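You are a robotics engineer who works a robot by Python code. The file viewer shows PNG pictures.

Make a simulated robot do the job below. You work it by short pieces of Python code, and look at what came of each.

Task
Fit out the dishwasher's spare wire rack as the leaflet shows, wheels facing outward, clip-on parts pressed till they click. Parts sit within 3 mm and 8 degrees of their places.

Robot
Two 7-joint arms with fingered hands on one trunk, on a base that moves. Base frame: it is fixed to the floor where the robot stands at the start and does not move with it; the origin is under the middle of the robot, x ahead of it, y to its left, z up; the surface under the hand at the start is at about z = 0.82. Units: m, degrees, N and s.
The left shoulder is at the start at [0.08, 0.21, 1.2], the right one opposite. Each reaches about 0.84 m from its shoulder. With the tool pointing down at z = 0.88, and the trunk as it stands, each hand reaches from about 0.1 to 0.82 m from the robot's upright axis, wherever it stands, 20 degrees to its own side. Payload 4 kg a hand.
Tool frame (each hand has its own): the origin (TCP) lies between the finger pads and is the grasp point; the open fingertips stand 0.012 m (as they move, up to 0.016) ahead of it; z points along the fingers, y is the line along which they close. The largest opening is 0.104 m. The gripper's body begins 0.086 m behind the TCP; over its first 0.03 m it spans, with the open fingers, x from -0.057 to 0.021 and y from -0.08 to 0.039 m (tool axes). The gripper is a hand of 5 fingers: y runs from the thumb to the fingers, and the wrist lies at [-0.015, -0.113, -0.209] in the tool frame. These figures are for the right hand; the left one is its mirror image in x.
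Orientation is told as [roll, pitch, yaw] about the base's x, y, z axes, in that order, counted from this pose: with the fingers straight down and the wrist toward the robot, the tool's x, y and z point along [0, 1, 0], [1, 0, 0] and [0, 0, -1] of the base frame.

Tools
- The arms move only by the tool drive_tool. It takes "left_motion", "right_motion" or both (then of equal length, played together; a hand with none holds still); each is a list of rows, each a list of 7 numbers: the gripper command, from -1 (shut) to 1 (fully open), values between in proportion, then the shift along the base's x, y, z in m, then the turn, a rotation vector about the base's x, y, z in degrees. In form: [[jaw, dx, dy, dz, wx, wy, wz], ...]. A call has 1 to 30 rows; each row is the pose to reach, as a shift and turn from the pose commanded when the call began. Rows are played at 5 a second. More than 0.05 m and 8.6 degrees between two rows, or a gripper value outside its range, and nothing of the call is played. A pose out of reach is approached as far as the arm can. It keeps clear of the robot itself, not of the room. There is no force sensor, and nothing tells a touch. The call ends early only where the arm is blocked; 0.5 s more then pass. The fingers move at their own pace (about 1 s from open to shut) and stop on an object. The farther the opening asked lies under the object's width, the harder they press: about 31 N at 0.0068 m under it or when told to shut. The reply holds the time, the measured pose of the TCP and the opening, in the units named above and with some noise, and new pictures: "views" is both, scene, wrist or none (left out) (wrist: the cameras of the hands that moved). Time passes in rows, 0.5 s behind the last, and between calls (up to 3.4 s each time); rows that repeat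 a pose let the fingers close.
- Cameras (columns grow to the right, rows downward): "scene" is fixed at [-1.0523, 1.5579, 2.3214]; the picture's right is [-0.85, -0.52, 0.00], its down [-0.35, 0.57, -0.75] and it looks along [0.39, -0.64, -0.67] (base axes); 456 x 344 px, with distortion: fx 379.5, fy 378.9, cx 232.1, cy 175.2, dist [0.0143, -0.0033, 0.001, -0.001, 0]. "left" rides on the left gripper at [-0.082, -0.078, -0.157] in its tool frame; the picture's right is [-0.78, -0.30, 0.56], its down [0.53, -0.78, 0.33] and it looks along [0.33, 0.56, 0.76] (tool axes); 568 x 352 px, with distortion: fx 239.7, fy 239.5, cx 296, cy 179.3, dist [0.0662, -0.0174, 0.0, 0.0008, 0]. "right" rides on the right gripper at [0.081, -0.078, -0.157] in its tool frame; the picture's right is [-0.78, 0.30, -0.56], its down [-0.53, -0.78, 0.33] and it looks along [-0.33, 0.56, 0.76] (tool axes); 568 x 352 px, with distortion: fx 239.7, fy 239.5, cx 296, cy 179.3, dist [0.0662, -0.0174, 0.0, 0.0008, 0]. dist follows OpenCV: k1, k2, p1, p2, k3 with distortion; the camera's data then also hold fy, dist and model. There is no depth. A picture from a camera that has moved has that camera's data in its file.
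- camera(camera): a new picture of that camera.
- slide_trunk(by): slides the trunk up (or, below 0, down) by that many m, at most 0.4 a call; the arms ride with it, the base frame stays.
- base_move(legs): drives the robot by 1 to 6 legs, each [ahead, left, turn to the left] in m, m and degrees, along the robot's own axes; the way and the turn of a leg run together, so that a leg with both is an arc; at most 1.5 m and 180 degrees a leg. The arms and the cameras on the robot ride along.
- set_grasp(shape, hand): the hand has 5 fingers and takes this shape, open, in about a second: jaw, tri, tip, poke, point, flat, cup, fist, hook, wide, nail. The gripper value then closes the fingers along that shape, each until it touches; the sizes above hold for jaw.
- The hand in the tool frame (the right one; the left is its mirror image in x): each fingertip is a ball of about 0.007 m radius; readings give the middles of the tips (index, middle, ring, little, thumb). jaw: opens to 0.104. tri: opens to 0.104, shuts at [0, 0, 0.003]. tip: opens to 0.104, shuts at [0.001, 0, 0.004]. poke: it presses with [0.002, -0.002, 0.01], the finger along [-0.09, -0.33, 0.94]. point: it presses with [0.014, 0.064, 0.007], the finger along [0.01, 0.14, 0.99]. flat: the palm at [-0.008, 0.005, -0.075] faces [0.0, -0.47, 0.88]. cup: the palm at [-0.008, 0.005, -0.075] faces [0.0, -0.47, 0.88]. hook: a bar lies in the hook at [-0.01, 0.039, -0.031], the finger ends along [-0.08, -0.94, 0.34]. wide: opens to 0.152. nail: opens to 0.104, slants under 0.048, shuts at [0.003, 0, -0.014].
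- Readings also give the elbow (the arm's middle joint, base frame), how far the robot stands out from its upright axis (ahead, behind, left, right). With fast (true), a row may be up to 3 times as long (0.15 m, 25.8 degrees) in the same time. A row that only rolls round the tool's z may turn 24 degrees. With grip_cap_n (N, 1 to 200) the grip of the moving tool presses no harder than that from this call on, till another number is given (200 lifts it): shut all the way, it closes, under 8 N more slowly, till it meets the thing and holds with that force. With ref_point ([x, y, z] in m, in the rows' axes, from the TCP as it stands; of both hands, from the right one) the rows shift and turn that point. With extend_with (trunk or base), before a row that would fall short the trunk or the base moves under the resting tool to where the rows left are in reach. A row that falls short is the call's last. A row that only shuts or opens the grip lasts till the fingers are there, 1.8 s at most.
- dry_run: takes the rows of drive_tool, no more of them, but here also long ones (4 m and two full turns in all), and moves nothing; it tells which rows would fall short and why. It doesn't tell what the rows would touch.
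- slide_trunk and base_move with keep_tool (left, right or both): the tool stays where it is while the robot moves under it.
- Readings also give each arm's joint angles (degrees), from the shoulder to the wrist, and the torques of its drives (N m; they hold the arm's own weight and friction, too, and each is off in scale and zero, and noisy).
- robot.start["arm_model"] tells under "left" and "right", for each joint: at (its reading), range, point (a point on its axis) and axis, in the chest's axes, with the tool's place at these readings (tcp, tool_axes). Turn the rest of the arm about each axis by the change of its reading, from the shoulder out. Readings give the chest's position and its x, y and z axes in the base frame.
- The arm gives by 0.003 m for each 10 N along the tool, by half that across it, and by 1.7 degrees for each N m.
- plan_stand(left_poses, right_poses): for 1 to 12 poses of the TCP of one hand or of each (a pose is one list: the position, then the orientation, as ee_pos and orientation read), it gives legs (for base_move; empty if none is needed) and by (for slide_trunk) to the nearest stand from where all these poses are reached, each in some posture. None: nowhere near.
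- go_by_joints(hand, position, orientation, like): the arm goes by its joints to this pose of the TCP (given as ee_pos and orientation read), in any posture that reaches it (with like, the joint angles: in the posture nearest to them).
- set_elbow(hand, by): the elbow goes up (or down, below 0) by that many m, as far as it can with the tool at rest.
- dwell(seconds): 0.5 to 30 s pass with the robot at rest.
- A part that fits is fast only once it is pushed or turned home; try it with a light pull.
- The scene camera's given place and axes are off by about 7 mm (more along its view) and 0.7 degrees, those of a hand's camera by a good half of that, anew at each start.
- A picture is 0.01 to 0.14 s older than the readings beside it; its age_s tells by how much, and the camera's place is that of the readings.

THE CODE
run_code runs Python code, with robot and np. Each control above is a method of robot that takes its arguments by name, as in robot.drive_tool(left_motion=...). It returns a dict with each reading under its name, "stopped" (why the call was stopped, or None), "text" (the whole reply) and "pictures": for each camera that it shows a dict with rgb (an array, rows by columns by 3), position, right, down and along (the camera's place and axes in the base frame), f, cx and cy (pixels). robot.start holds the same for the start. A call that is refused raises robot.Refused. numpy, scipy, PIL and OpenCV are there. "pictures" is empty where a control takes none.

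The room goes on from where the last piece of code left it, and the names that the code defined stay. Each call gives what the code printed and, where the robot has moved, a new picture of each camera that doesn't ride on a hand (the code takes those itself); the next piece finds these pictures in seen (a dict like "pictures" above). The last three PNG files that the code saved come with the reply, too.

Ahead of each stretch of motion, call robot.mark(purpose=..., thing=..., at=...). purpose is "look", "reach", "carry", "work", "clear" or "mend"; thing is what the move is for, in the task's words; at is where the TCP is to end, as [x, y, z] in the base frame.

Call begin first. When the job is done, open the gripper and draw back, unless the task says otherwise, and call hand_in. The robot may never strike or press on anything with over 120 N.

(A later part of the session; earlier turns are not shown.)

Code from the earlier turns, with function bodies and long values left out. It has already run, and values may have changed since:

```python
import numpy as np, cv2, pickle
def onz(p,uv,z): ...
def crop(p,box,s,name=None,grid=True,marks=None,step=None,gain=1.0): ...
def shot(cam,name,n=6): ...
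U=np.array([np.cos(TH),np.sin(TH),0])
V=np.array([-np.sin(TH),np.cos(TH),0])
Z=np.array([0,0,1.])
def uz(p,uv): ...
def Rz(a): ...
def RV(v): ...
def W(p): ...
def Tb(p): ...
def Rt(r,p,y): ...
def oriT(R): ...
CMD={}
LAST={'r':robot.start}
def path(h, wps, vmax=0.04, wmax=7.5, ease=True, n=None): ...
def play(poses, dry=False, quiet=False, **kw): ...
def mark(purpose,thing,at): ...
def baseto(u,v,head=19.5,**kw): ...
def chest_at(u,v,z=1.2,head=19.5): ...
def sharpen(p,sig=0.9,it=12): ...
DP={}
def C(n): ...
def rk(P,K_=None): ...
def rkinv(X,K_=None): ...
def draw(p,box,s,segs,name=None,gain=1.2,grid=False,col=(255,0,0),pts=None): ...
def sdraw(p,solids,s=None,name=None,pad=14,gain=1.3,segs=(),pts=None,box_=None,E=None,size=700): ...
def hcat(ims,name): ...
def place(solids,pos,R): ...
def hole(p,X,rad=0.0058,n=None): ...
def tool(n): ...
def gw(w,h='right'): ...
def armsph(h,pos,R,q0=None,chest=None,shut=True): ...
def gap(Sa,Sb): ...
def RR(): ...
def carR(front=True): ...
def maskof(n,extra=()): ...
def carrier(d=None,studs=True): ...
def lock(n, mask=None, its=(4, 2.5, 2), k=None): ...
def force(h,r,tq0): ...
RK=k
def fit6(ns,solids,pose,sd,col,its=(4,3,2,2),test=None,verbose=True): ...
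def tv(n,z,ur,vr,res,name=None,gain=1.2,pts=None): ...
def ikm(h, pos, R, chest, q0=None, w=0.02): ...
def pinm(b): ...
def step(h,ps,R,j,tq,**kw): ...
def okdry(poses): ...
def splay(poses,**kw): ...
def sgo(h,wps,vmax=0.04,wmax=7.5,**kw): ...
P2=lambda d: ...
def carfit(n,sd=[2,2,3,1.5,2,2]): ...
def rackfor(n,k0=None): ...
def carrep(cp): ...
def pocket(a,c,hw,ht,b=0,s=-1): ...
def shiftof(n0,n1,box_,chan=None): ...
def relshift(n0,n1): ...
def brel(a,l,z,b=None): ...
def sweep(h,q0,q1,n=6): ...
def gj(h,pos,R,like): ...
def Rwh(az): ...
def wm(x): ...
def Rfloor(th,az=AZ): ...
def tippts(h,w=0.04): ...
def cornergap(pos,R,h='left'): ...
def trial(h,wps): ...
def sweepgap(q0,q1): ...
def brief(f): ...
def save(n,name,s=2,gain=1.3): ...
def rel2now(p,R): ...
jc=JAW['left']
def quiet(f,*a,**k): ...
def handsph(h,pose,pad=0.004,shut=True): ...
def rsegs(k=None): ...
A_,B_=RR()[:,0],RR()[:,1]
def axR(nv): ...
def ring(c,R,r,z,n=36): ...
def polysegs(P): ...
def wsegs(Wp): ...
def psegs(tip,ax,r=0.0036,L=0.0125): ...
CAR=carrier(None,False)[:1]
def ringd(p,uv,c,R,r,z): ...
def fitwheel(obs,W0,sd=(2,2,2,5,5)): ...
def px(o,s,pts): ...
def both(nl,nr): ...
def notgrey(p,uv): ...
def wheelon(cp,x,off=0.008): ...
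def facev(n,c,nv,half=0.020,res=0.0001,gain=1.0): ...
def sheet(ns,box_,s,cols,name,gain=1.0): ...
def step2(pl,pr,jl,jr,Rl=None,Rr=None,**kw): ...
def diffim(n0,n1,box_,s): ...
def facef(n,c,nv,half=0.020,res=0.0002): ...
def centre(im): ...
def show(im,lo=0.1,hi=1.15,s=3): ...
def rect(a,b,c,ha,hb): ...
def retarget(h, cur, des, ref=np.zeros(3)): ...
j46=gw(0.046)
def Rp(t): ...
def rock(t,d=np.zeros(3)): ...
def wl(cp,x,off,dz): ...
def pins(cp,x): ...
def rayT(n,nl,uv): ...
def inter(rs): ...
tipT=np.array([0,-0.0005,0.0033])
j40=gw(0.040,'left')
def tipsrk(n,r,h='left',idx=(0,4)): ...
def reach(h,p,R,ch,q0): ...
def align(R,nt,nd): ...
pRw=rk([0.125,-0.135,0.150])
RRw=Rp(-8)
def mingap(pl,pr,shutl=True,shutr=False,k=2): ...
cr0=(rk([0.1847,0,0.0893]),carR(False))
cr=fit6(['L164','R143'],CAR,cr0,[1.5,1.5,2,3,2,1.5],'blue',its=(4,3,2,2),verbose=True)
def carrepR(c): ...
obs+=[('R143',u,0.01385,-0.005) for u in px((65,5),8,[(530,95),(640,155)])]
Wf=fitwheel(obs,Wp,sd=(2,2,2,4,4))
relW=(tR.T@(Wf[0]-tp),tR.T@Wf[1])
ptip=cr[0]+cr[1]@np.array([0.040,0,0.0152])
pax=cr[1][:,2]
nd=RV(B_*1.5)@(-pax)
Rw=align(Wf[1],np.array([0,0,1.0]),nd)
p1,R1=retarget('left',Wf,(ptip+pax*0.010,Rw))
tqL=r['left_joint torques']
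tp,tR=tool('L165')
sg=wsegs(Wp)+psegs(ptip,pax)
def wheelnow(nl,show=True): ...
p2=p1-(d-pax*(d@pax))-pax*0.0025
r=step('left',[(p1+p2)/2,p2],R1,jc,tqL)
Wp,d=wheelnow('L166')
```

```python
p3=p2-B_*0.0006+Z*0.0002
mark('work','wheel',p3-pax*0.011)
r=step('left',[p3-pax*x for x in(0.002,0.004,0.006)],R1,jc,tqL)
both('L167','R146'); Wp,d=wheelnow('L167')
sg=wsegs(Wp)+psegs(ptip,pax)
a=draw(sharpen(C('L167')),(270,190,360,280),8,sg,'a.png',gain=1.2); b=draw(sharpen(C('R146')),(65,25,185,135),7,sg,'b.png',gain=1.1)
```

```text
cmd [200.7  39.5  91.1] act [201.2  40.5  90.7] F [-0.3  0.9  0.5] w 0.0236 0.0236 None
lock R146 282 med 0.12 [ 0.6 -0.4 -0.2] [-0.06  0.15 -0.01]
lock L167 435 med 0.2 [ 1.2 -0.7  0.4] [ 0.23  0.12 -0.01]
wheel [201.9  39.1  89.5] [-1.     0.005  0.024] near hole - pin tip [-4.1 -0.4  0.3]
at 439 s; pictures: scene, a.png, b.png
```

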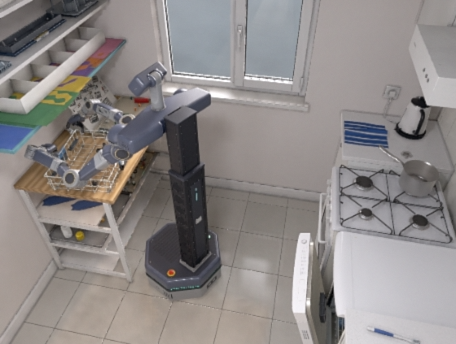

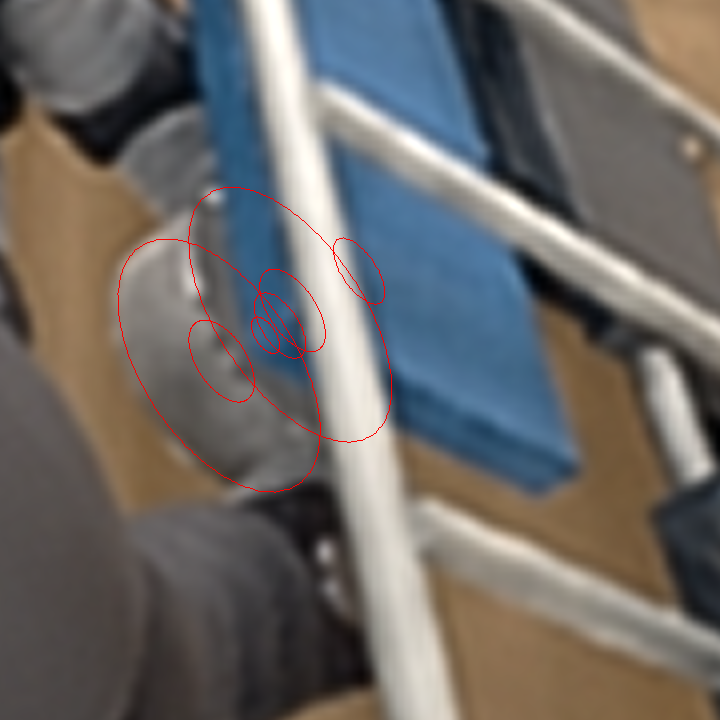

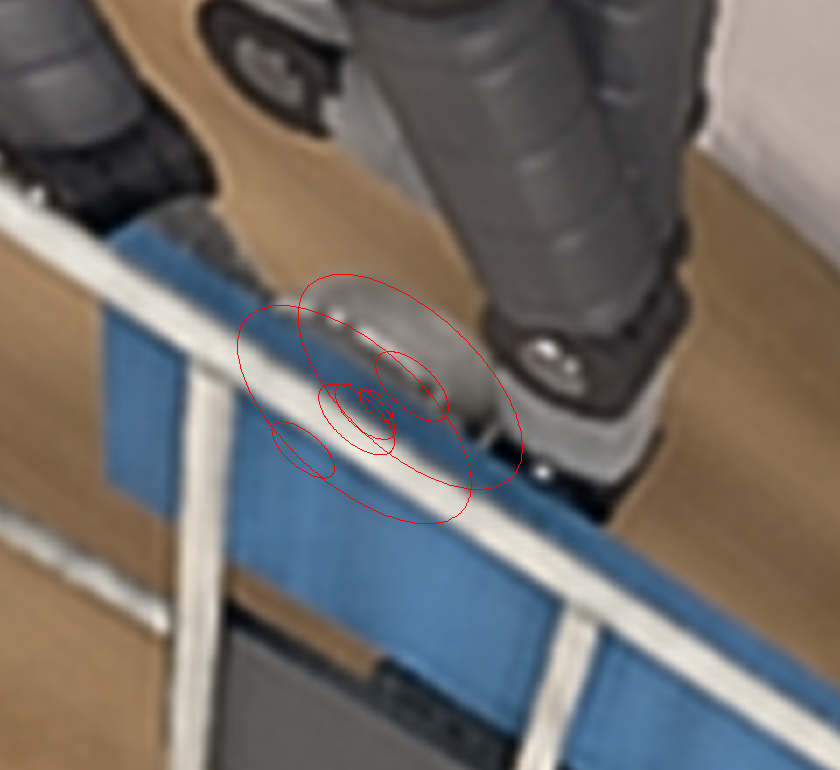

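```python
pc,Rc_=CMD['left']; wc=pc+Rc_@relW[0]
def lean(t,x): R=RV(B_*t)@Rc_; return (wc-pax*x-R@relW[0],R,jc)
ps=[lean(1,0.0015),lean(3,0.003),lean(5,0.0045),lean(6,0.006)]
print(okdry({'left':ps}))
r=play({'left':ps},quiet=True); print((force('left',r,tqL)@Rz(RK['yaw'])).round(1),r['left_grip_width'],r['stopped'])
both('L168','R147'); Wp,d=wheelnow('L168')
cr2=fit6(['L168','R147'],CAR,cr,[1.5,1,2,3,2,1],'blue',its=(4,3,2,2),verbose=True); carrepR(cr2)
sg=wsegs(Wp)
a=draw(sharpen(C('L168')),(270,190,360,280),8,sg,'a.png',gain=1.2); b=draw(sharpen(C('R147')),(65,25,185,135),7,sg,'b.png',gain=1.1)
```

```text
None
[1.2 0.4 0.2] 0.0236 None
lock R147 272 med 0.12 [ 0.7 -0.3 -0.2] [-0.07  0.16 -0.02]
lock L168 446 med 0.19 [ 0.4 -0.1  1.2] [0.24 0.12 0.01]
wheel [195.6  39.3  89.9] [-0.992  0.005  0.126] near hole - pin tip [-10.4  -0.3   1.3]
n [138, 197] med 0.19 x [ 0.05  0.65 -1.35 -2.04 -0.25 -0.63] sd [0.1  0.19 0.14 0.16 0.14 0.2 ]
ctr [184.4  -0.4  89.8] normal [ 0.999 -0.007  0.035] x [ 0.008  1.    -0.008]
at 440 s; pictures: scene, a.png, b.png
```

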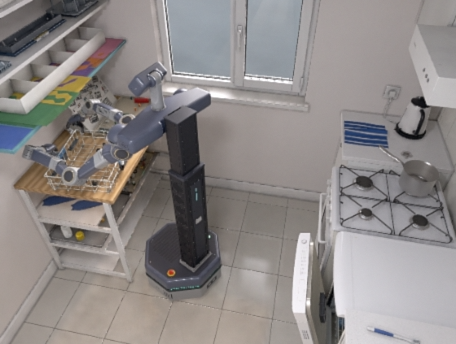

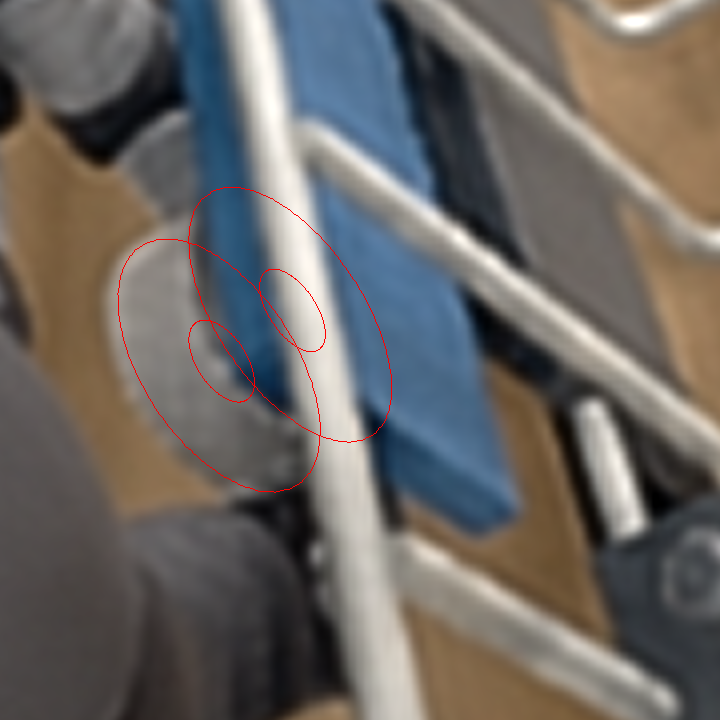

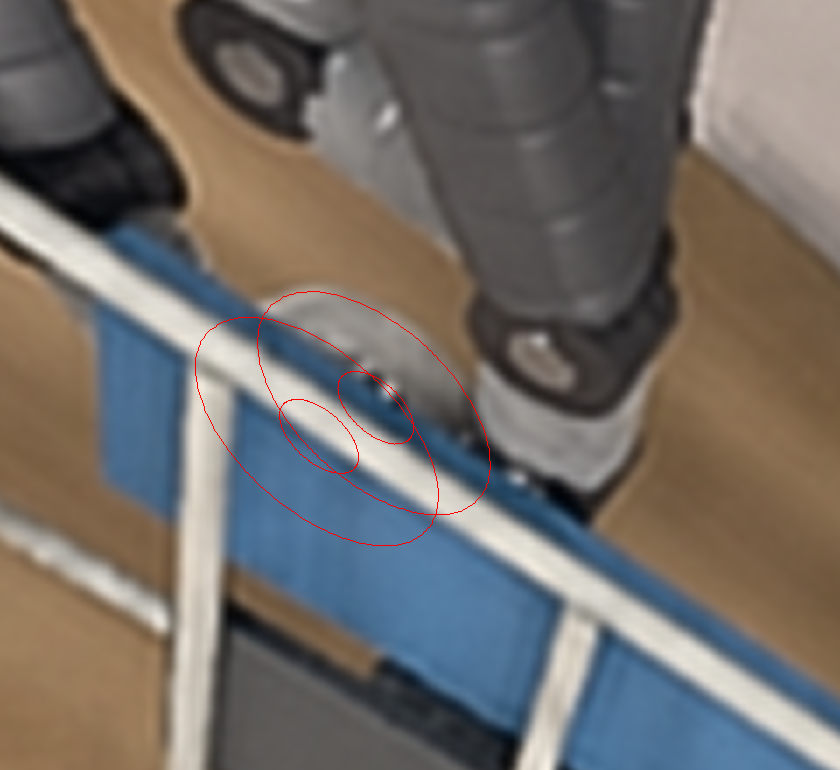

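```python
pLin,RLin=CMD['left'][0].copy(),CMD['left'][1].copy()
for t in(-10,-14,-18,-22):
    R=Rp(t); pq=rk([0.205,0.040,0.0925])-R@np.array([0,0.0125,0.004])
    print(t,(rkinv(pq)*1e3).round(0),trial('right',[(pq+Z*0.045,R,j46),(pq,R,j46)]))
R=Rp(-16); pq=rk([0.205,0.040,0.0925])-R@np.array([0,0.0125,0.004])
SR=armsph('right',pq,R,shut=False)[3]
for a,b,c in[(0.20,0.16,0.14),(0.19,0.19,0.14),(0.18,0.22,0.14)]:
    print(b,gap(armsph('left',rk([a,b,c]),R1,shut=False)[3],SR),trial('left',[(pLin+Z*0.045,R1,j40),(rk([a,b,c]),R1,j40)]))
```

```text
-10 [192.  40.  94.] right hand would fall short: row 5, 6, 7 (row 5: joint 4 at its end (1 is at the shoulder); short by 0.005 m and 0.0 degrees; no clear posture reaches
-14 [192.  40.  93.] right hand would fall short: row 7 (row 7: joint 4 at its end (1 is at the shoulder); short by 0.02 m and 0.0 degrees; the last pose is in reach with 
-18 [192.  40.  92.] every row is in reach
-22 [192.  40.  92.] every row is in reach
0.16 (np.float64(0.031), 10, 5) every row is in reach
0.19 (np.float64(0.058), 7, 4) every row is in reach
0.22 (np.float64(0.072), 6, 0) every row is in reach
at 440 s; pictures: scene
```

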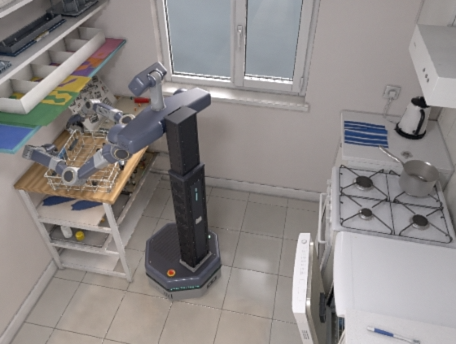

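```python
RQ=Rp(-18); pq=rk([0.2035,0.0415,0.0925])-RQ@np.array([0,0.0125,0.004]); j52=gw(0.052)
pLw2=rk([0.19,0.185,0.140])
mark('clear','wheel',pLw2)
r=play({'left':[(pLin,RLin,j40),(pLin+pax*0.001,RLin,j40),(pLin+pax*0.003+Z*0.008,RLin,j40)]},quiet=True)
pl=path('left',[(pLin+Z*0.045+pax*0.004,R1,j40),(pLw2,R1,j40)],0.032)
pr=[(CMD['right'][0],CMD['right'][1],j46)]*2+path('right',[(pq+Z*0.045-A_*0.004,RQ,j52)],0.03)
print(mingap(pl,pr,False))
mark('reach','wheel',pq)
r=splay({'left':pl,'right':pr})
both('L169','R148'); print(rkinv(tool('R148')[0])*1e3,rkinv(CMD['right'][0])*1e3)
crop(sharpen(C('L169')),(280,60,440,230),5,'a.png',grid=False,gain=1.2); crop(sharpen(C('R148')),(190,140,370,300),5,'b.png',grid=False,gain=1.1)
```

```text
[0.093 0.116 0.127 0.122 0.072 0.059]
t 445.4 stopped None base [0.0311, 0.4131, -6.4] chest [0.0342, 0.4128, 1.2012]
  left uvz [0.8495 0.5186 0.961 ] ori [  6.7 -15.1 -83.6] err [-0.9 -0.6  0.6] [-0.1  0.3 -0.1] w 0.0412 elb [0.531 0.701 1.054] 
    q [63.8, 63.1, -49.0, 55.5, 93.9, -86.2, -78.9] tq [-1.82, 16.53, 4.14, 3.2, 1.0, 0.12, 0.05]
  right uvz [0.865  0.3741 0.9596] ori [  0.  -17.8   7.2] err [ 0.6 -2.2  1.7] [-0.   0.2  0.2] w 0.0499 elb [0.393 0.308 1.132] 
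    q [-55.1, 77.9, 66.8, 22.6, -66.0, -32.4, 2.4] tq [0.27, 19.47, -3.19, 2.23, -0.01, 0.68, 0.16]
lock R148 139 med 0.15 [ 0.8 -0.7  0.6] [0.04 0.27 0.16]
lock L169 527 med 0.15 [0.6 0.1 1.8] [ 0.29  0.11 -0.12]
[187.88104812  40.86145664 138.30650083] [186.37572557  41.5        137.44151364]
at 445 s; pictures: scene, a.png, b.png
```

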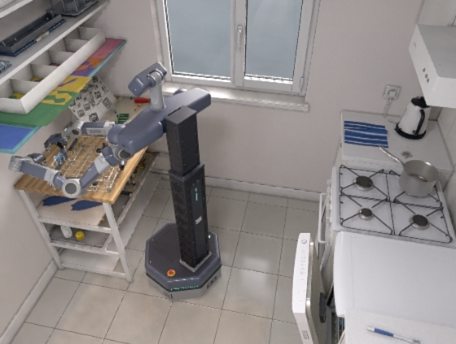

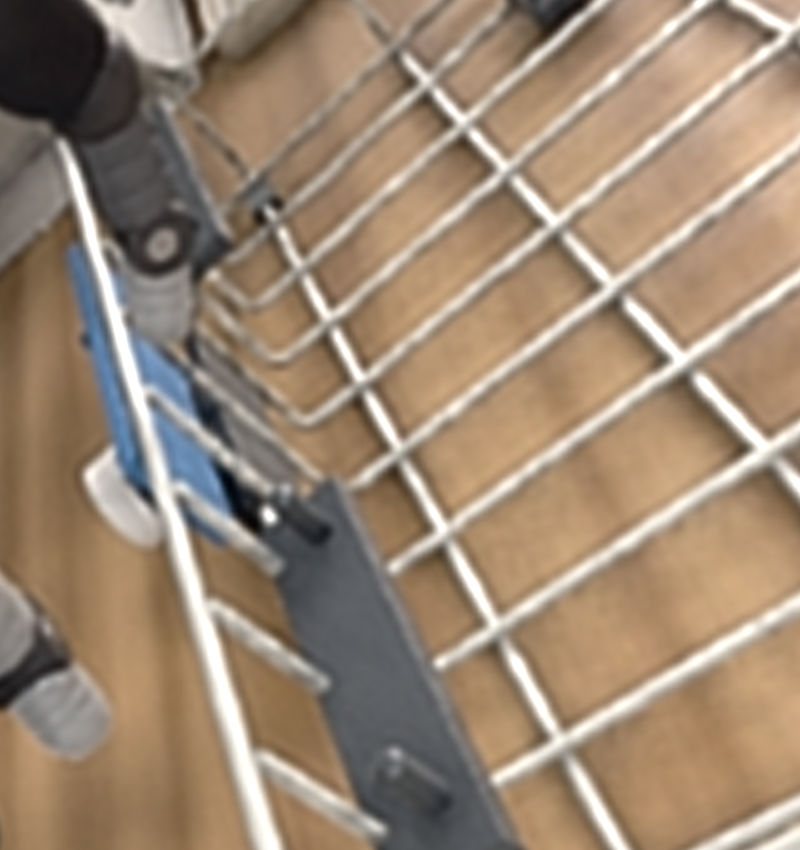

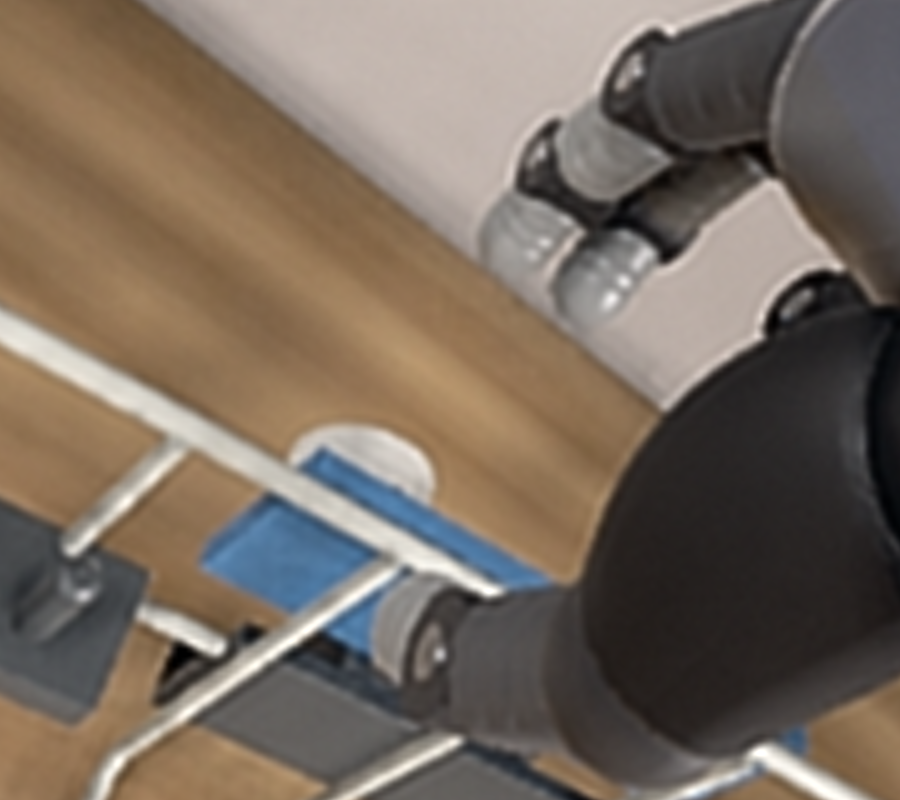

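```python
pq=rk([0.2025,0.0408,0.0920])-RQ@np.array([0,0.0125,0.004])
mark('work','wheel',pq)
tqR=LAST['r']['right_joint torques']
r=step('right',[pq+Z*0.035-A_*0.003,pq+Z*0.02-A_*0.002,pq+Z*0.007-A_*0.001,pq],RQ,j52,tqR); tqR=r['right_joint torques']
shot('left','L170')
r=step('right',[pq]*3,RQ,-1,tqR,grip_cap_n=6)
both('L171','R149'); print(tipsrk('R149',r,'right',(0,1,4)))
hcat([crop(sharpen(C(n)),(270,110,350,190),8,None,grid=False,gain=1.2) for n in('L170','L171')],'a.png'); crop(sharpen(C('R149')),(220,160,370,290),5,'b.png',grid=False,gain=1.1)
```

```text
cmd [189.4  40.8  91.9] act [192.4  41.7  92. ] F [ 0.8  0.6 -0.9] w 0.0499 0.0412 None
cmd [189.4  40.8  91.9] act [191.4  41.2  92.1] F [ 0.2 -0.2 -0.4] w 0.0194 0.0412 None
lock R149 117 med 0.15 [ 1.3 -0.1  0.4] [0.12 0.12 0.21]
lock L171 461 med 0.14 [ 0.6 -0.2  1.8] [ 0.31  0.12 -0.14]
[array([203.4,  49.9,  91.1]), array([203.6,  32.5,  90.8]), array([165.8,  39.3,  81.1])]
at 455 s; pictures: scene, a.png, b.png
```

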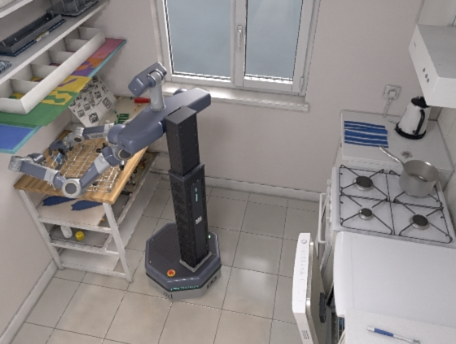

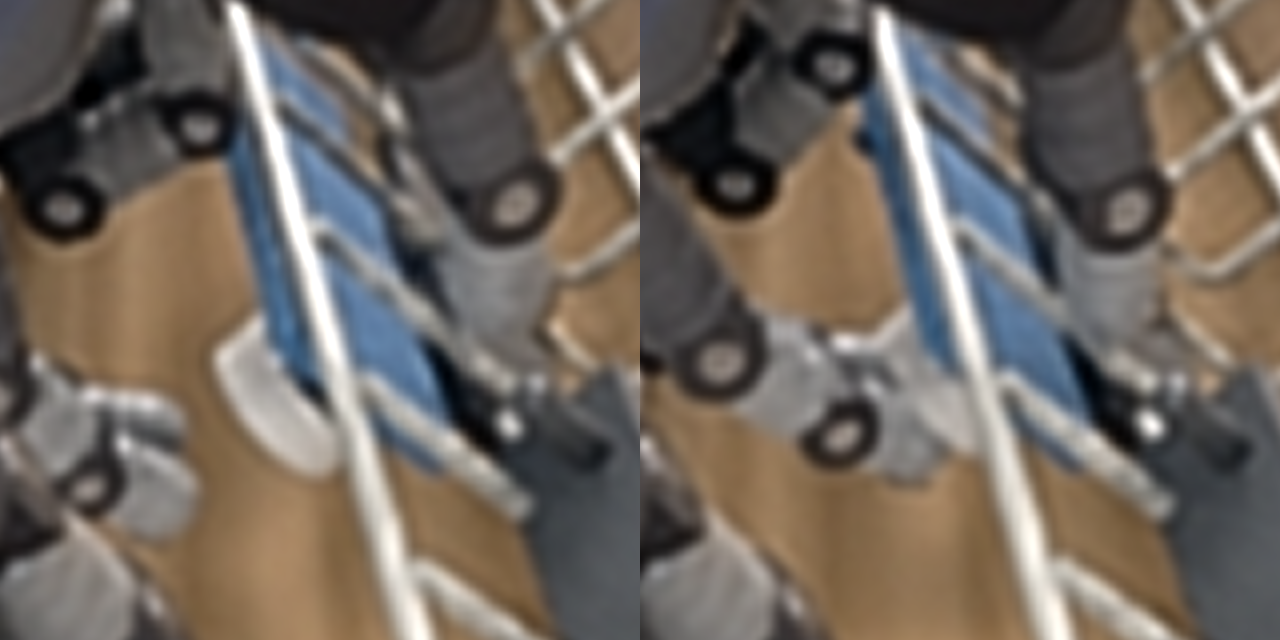

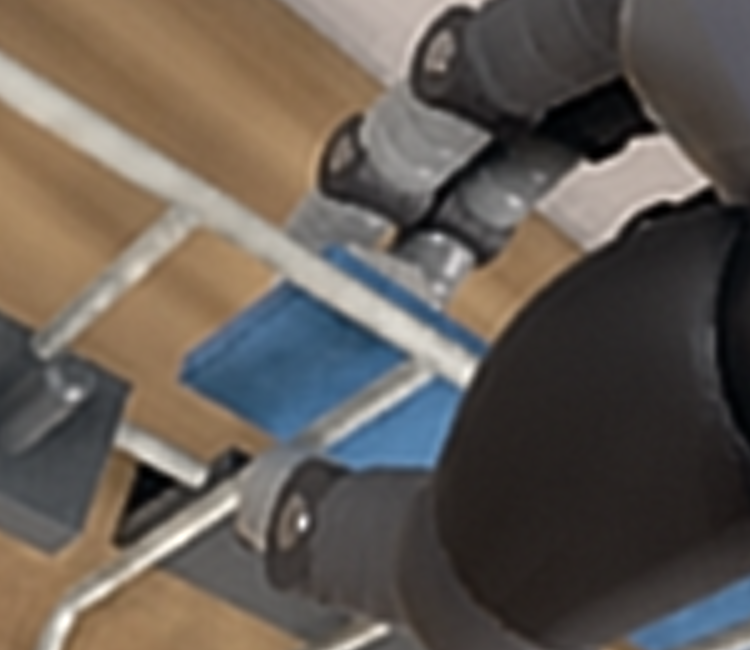

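```python
for cap in(12,19,30):
    r=play({'right':[(pq,RQ,-1)]},quiet=True,grip_cap_n=cap)
    n='R150_%d'%cap; shot('right',n); DP[n]=DP['R149'].copy(); print(cap,r['time_s'],tipsrk(n,r,'right',(0,1,4)),(force('right',r,tqR)@Rz(RK['yaw'])).round(1))
    shot('left','L172_%d'%cap)
r=play({'right':[(pq,RQ,j52)]*2},quiet=True)
shot('left','L173')
hcat([crop(sharpen(C(n)),(280,130,330,180),8,None,grid=False,gain=1.2) for n in('L170','L171','L172_30','L173')],'a.png')
```

```text
12 458.1 [array([203.5,  50.3,  91.7]), array([203.5,  32.4,  91.1]), array([166.4,  40. ,  81.3])] [ 0.9 -0.3 -0.8]
19 461.0 [array([203.2,  45.9,  92.3]), array([204.3,  30.2,  92. ]), array([178.3,  32.7,  87.1])] [ 1.6 -2.2  1.4]
30 461.7 [array([203.7,  47.7,  92.1]), array([203.8,  29.2,  91.3]), array([178.4,  32.5,  87.6])] [ 3.8 -2.   0.7]
at 463 s; pictures: scene, a.png
```

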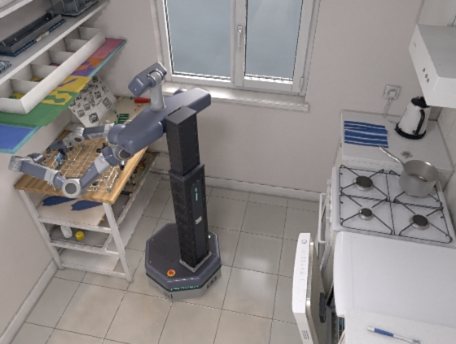

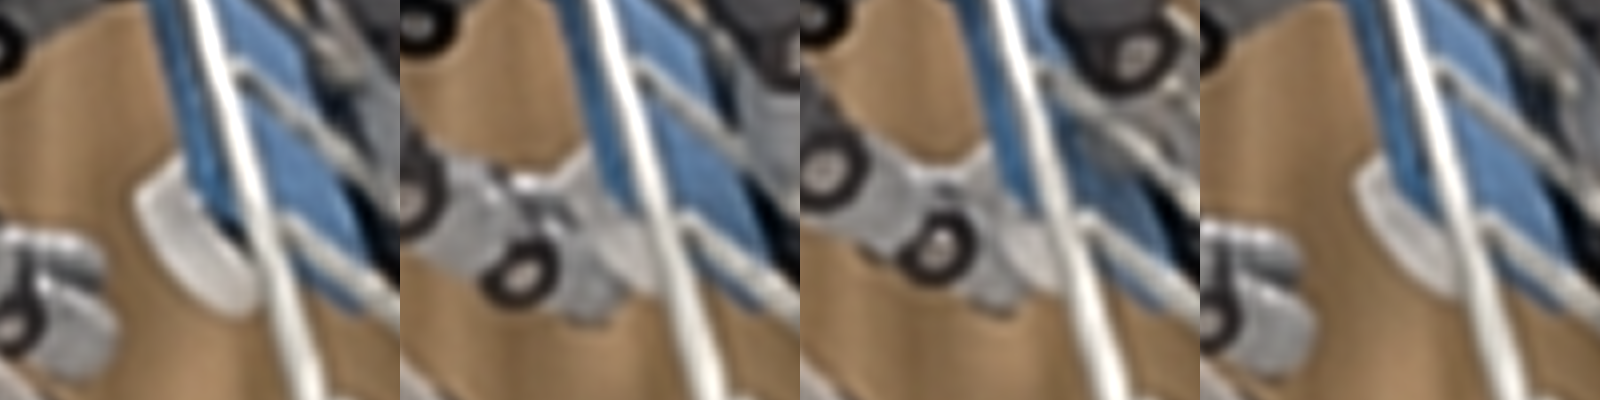

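```python
RLt=RV(B_*7)@R1
pT2=rk([0.1965,0.0395,0.0888])-RLt@tipT+B_*0.0003
mark('work','wheel',pT2)
pr=path('right',[(pq+Z*0.045-A_*0.004,RQ,j52),(pRw+B_*0.02,RRw,j46)],0.032)
pl=[(CMD['left'][0],CMD['left'][1],j40)]*3+path('left',[(pT2+Z*0.04+A_*0.003,RLt,j40),(pT2+Z*0.012+A_*0.003,RLt,gw(0.037,'left'))],0.028)
print(mingap(pl,pr,False))
r=splay({'left':pl,'right':pr},quiet=True); tqL=r['left_joint torques']
both('L174','R151'); print(tipsrk('L174',r),(rkinv(CMD['left'][0]+RLt@tipT)*1e3).round(1))
cr3=fit6(['L174','R151'],CAR,cr,[1.5,1,2,3,2,1],'blue',its=(4,3,2,2),verbose=True); carrepR(cr3)
sg=wsegs(wl(cr3,0.04,0.008,0))
a=draw(sharpen(C('L174')),(280,180,360,270),8,sg,'a.png',gain=1.2); b=draw(sharpen(C('R151')),(85,45,205,145),7,sg,'b.png',gain=1.1)
```

```text
[0.054 0.089 0.108 0.115 0.08  0.074 0.074]
lock R151 283 med 0.12 [ 0.9  0.6 -0.1] [-0.01  0.14  0.09]
lock L174 447 med 0.15 [ 1.4 -1.   1.7] [ 0.27  0.1  -0.06]
[array([200.7,  14.6, 108.5]), array([199.8,  65. ,  95.4])] [199.5  39.8 100.8]
n [119, 183] med 0.11 x [ 0.16  0.07  0.09 -0.27  0.81 -0.01] sd [0.09 0.17 0.11 0.16 0.12 0.19]
ctr [185.8  -0.3  89.2] normal [1.    0.011 0.004] x [-0.011  1.     0.002]
at 467 s; pictures: scene, a.png, b.png
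```

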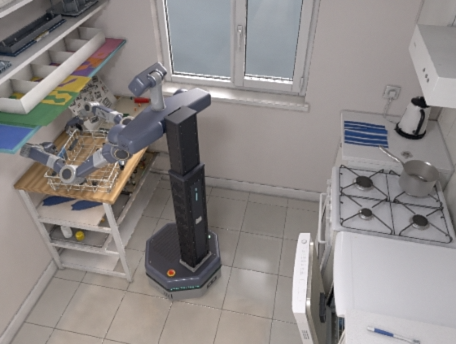

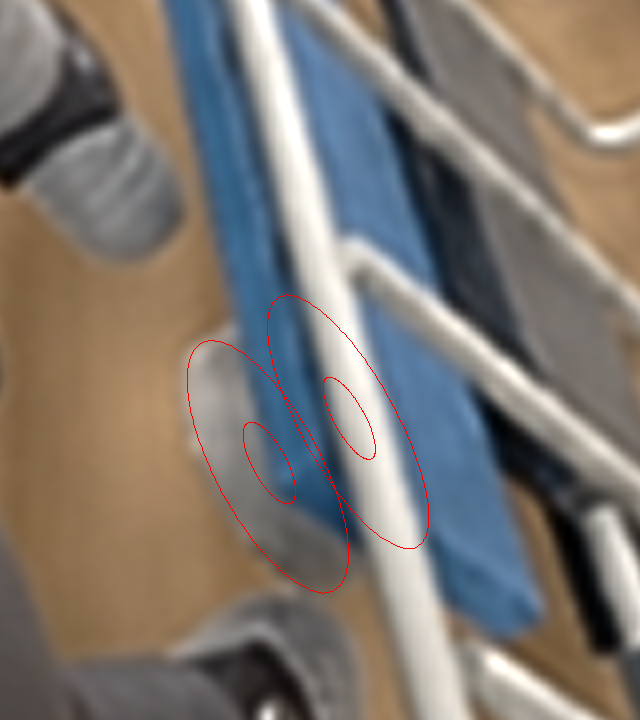

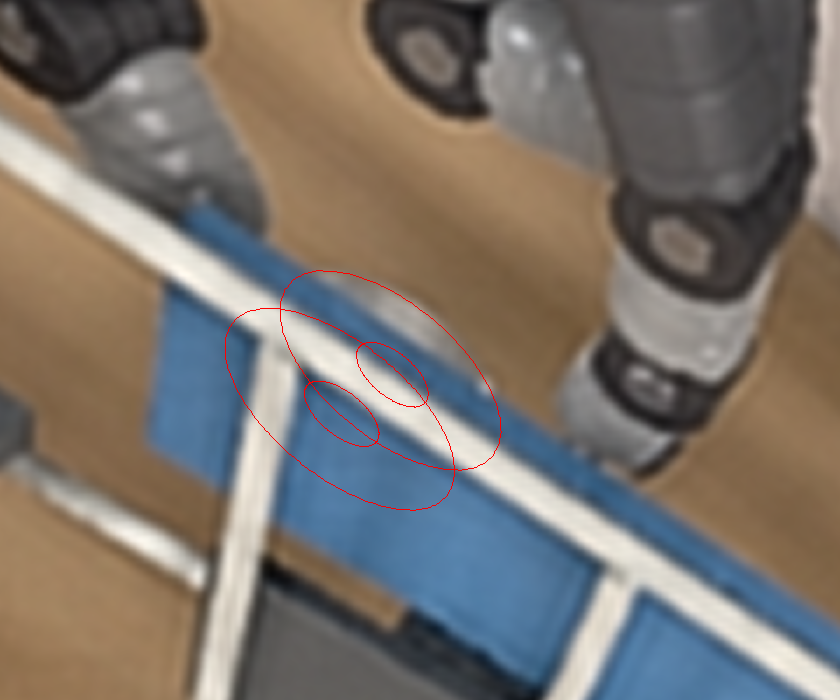

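```python
pT3=pT2-Z*0.0003
r=step('left',[pT3+Z*0.006+A_*0.001,pT3+Z*0.001,pT3],RLt,gw(0.036,'left'),tqL); tqL=r['left_joint torques']
r=step('left',[pT3]*3,RLt,jc,tqL,grip_cap_n=4)
both('L175','R152'); print(tipsrk('L175',r))
r=step('left',[pT3+A_*0.002,pT3+A_*0.004,pT3+A_*0.006],RLt,jc,tqL)
both('L176','R153'); print(tipsrk('L176',r))
for a,b in(('L175','R152'),('L176','R153')): carrepR(quiet(fit6,[a,b],CAR,cr,[1.5,1,2,3,2,1],'blue',its=(4,3,2,2)))
hcat([crop(sharpen(C(n)),(270,190,350,270),8,None,grid=False,gain=1.2) for n in('L175','L176')],'a.png')
hcat([crop(sharpen(C(n)),(95,55,195,135),7,None,grid=False,gain=1.1) for n in('R152','R153')],'b.png')
```

```text
cmd [196.5  40.2  91.8] act [194.9  41.3  91.9] F [ 0.3 -0.4  0.1] w 0.0369 0.0369 None
cmd [196.5  40.2  91.8] act [194.7  41.4  91.9] F [-0.2  0.4  0.2] w 0.0265 0.0265 None
lock R152 277 med 0.12 [ 1.   0.6 -0.2] [-0.05  0.13  0.09]
lock L175 448 med 0.16 [ 2.3 -0.7  1. ] [ 0.25  0.04 -0.1 ]
[array([197.3,  20.4,  93.7]), array([196.4,  58.2,  84.4])]
cmd [202.5  40.2  91.8] act [203.3  39.4  91.3] F [-0.5  0.7 -0.6] w 0.0267 0.0267 None
lock R153 285 med 0.12 [ 0.9  0.5 -0.3] [-0.04  0.14  0.08]
lock L176 429 med 0.18 [0.2 0.8 0.8] [ 0.3   0.14 -0.04]
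[array([204.1,  21.8,  92.5]), array([203.1,  59.4,  85.1])]
ctr [185.   -0.3  89.3] normal [1.    0.006 0.027] x [-0.006  1.     0.004]
ctr [ 1.873e+02 -1.000e-01  8.920e+01] normal [ 0.999 -0.003 -0.032] x [0.003 1.    0.002]
at 470 s; pictures: scene, a.png, b.png
```

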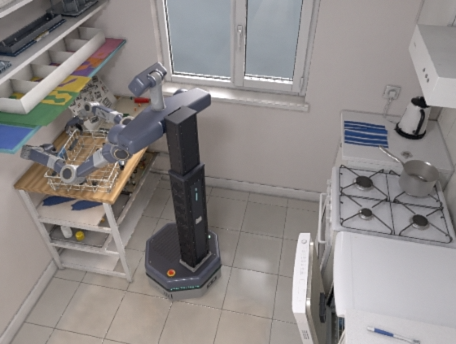

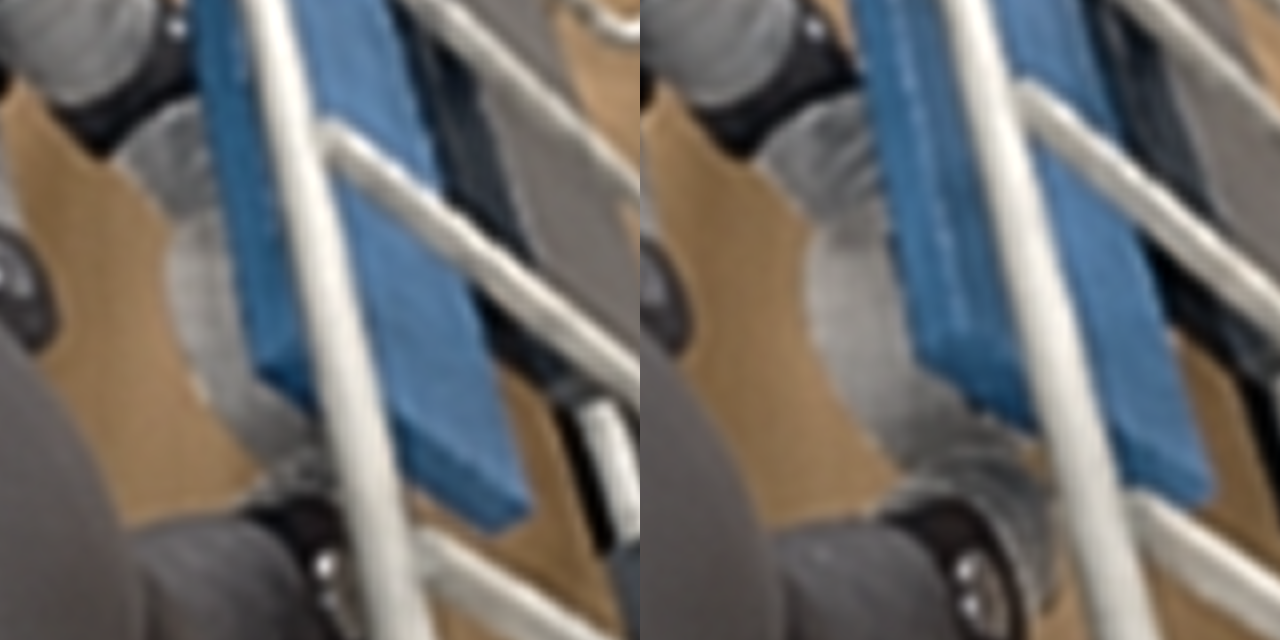

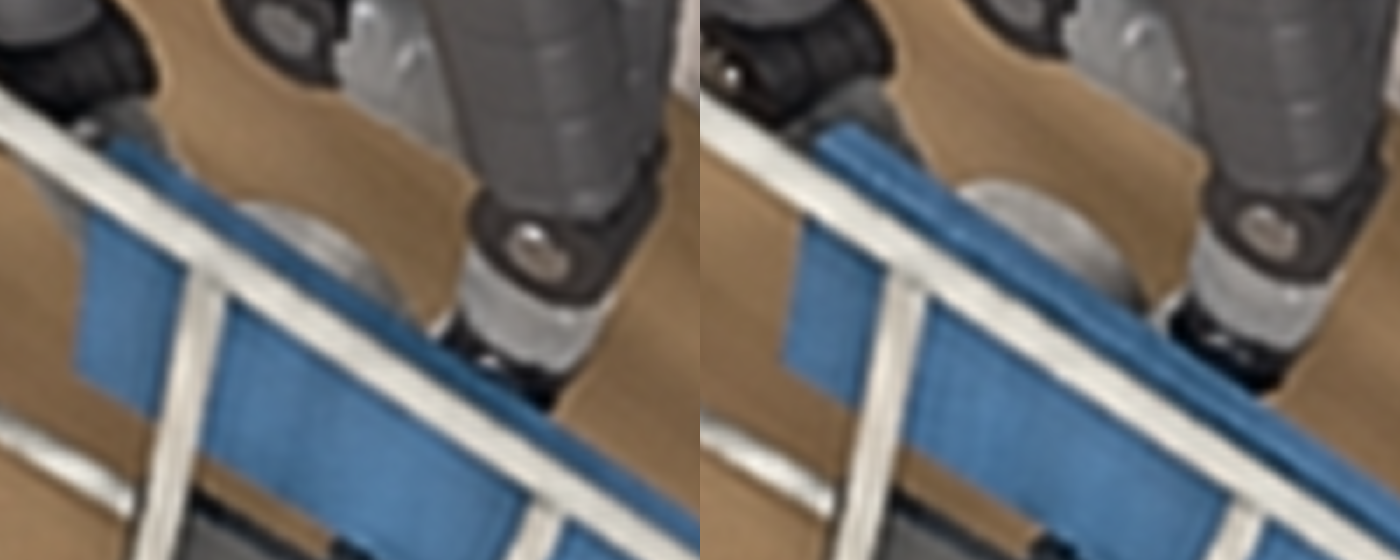

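```python
mark('clear','wheel',pLw2)
r=play({'left':[(pT3+A_*0.003,RLt,jc),(pT3,RLt,jc),(pT3-A_*0.0015,RLt,jc),(pT3-A_*0.0015,RLt,j40),(pT3,RLt,j40),(pT3+A_*0.003+Z*0.012,RLt,j40),(pT3+A_*0.003+Z*0.04,R1,j40),(pT3+Z*0.065-A_*0.01,R1,j40)]},quiet=True)
both('L177','R154')
crop(sharpen(C('L177')),(280,160,400,290),6,'b.png',grid=False,gain=1.2)
DP['R142']=np.zeros(6); lock('R142',maskof('R142',handsph('left',tool('L163'))))
tv('R142',0.834,(0.72,0.90),(-0.22,0.04),0.0003,'a.png',gain=1.5)
print(uz(C('R142'),(325.7,205)) if False else Tb(onz(C('R142'),(325.7,205),0.8343)))
```

```text
lock R154 296 med 0.12 [ 0.9  0.6 -0.1] [-0.04  0.15  0.09]
lock L177 504 med 0.15 [0.8 0.1 1.8] [ 0.23  0.13 -0.04]
lock R142 35 med 0.21 [ 1.9 -0.4  2. ] [0.16 0.06 0.01]
[ 0.82140878 -0.14235568  0.8343    ]
at 473 s; pictures: scene, b.png, a.png
```

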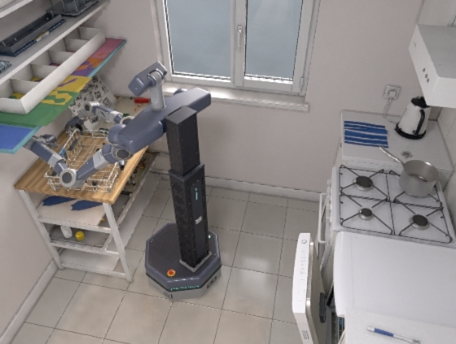

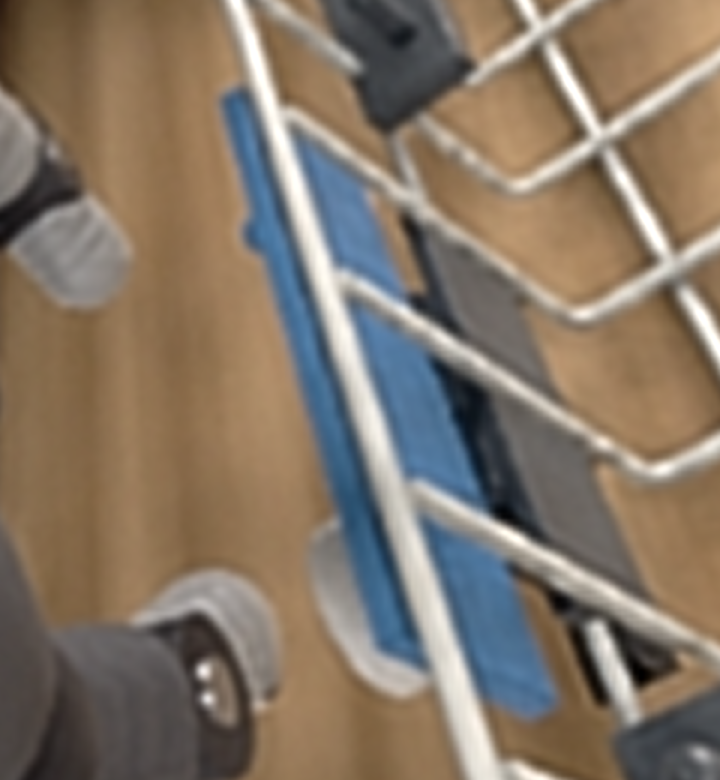

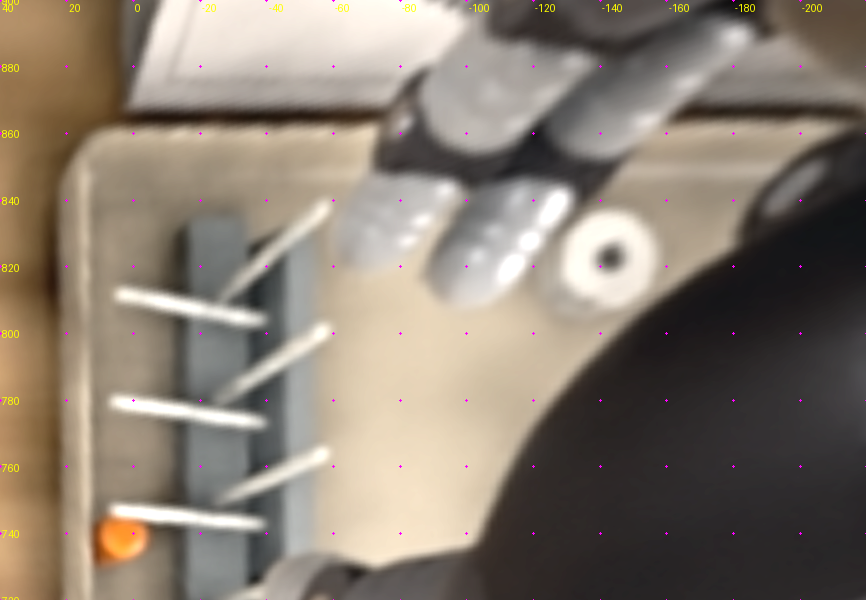

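```python
w1=W([0.8210,-0.1422,0.8353]); Rw1=Rt(0,0,-85)
for u0,v0,hd in[(0.165,0.20,0),(0.165,0.12,0),(0.165,0.20,10),(0.165,0.10,10),(0.165,0.02,15),(0.165,0.15,20)]:
    ch=chest_at(u0,v0,1.2,19.5+hd)
    q,e,P=ikm('right',w1,Rw1,ch,[-40,70,60,40,-80,-40,60],w=0.002); print(u0,v0,hd,round(e,2),q.round(0),Tb(P[3]).round(2))
```

```text
0.165 0.2 0 0.03 [ -8.  66.  50.  25. -82. -75.  81.] [0.51 0.04 1.07]
0.165 0.12 0 0.04 [-16.  67.  52.  24. -85. -79.  89.] [ 0.5  -0.    1.07]
0.165 0.2 10 0.01 [ -6.  61.  61.  43. -85. -72.  71.] [0.52 0.09 1.05]
0.165 0.1 10 0.01 [-17.  63.  64.  42. -90. -77.  80.] [0.5  0.04 1.06]
0.165 0.02 15 0.01 [-21.  64.  68.  43. -94. -80.  86.] [0.5  0.01 1.06]
0.165 0.15 20 0.0 [ -6.  59.  69.  56. -87. -72.  67.] [0.53 0.11 1.04]
at 473 s; pictures: none, as the robot has not moved
```

```python
mark('reach','wheel',w1)
r=baseto(0.16,0.20,head=19.5+10)
j40r=gw(0.040)
wp=[(w1+Z*0.12+V*0.12-U*0.03,Rt(0,0,-45),j40r),(w1+Z*0.045,Rw1,j40r)]
print(trial('right',wp))
```

```text
t 475.5 stopped None base [0.086, 0.2362, 29.6] chest [0.0868, 0.2431, 1.2016]
  left uvz [0.7243 0.6054 0.9785] ori [  6.9 -15.  -47.5] err [-0.  -2.4  2.4] [-0.1 -0.1 -0.1] w 0.0425 elb [0.323 0.656 1.063] 
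    q [49.4, 64.5, -51.4, 59.1, 90.0, -74.4, -64.7] tq [-1.78, 16.72, 4.1, 3.12, 0.85, 0.37, 0.05]
  right uvz [0.7886 0.4517 0.9686] ori [-0.1 -7.8 43.4] err [ 2.5 -0.9 -0.5] [-0.1  0.   0.1] w 0.0465 elb [0.399 0.275 1.147] 
    q [-51.4, 80.4, 77.9, 46.0, -51.4, -52.5, -34.3] tq [0.45, 18.47, -5.54, 1.23, 0.37, 0.46, 0.25]
every row is in reach
at 475 s; pictures: scene
```

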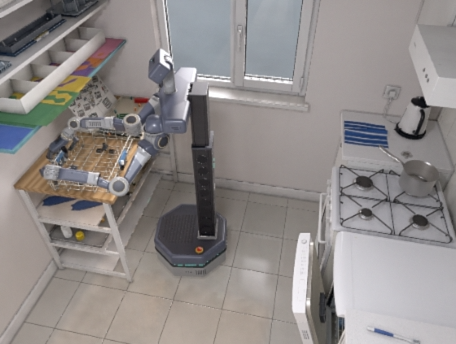

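```python
wp=[(w1+Z*0.13+V*0.12-U*0.03,Rt(0,0,-55),j40r),(w1+Z*0.045,Rw1,j40r)]
r=sgo('right',wp,vmax=0.045,wmax=8)
shot('right','R155'); DP['R155']=np.zeros(6)
p=C('R155'); uv=hole(p,w1-Z*0.001); print(uv, Tb(onz(p,uv,0.8343)) if uv else None)
save('R155','a.png',gain=1.3)
draw(sharpen(p),(255,200,335,290),8,wsegs((w1-Z*0.006,np.eye(3))),'b.png',gain=1.3)
```

```text
t 479.6 stopped None base [0.0861, 0.2361, 29.6] chest [0.0881, 0.2429, 1.2001]
  right uvz [ 0.8215 -0.1417  0.8804] ori [ -0.    0.1 -85.1] err [0.5 0.5 0.1] [ 0.1  0.  -0.1] w 0.0396 elb [0.531 0.119 1.099] 
    q [-10.0, 71.1, 76.5, 48.8, -99.9, -69.2, 65.2] tq [0.68, 16.21, -6.3, 1.96, -0.84, 0.21, 0.19]
(np.float64(263.8781023718028), np.float64(232.74304076099483)) [ 0.82038241 -0.14047097  0.8343    ]
at 480 s; pictures: scene, a.png, b.png
```

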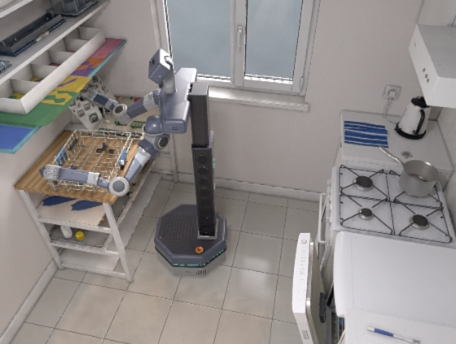

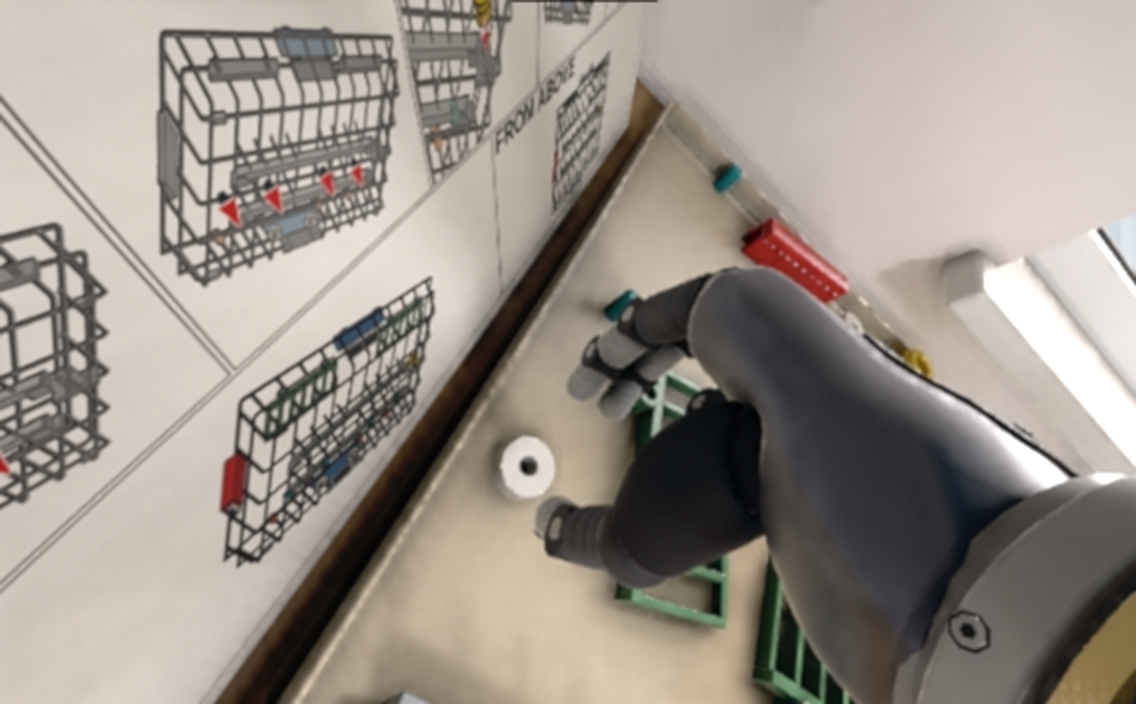

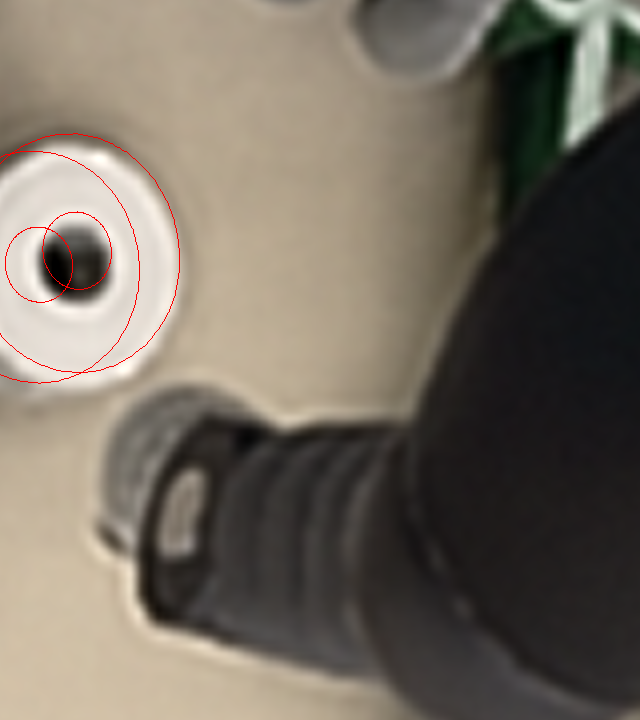

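```python
p=sharpen(C('R155'))
crop(p,(100,125,230,295),7,'a.png',grid=False,gain=1.3)
crop(p,(70,5,260,150),7,'b.png',grid=False,gain=1.3)
```

```text
at 480 s; pictures: a.png, b.png
```

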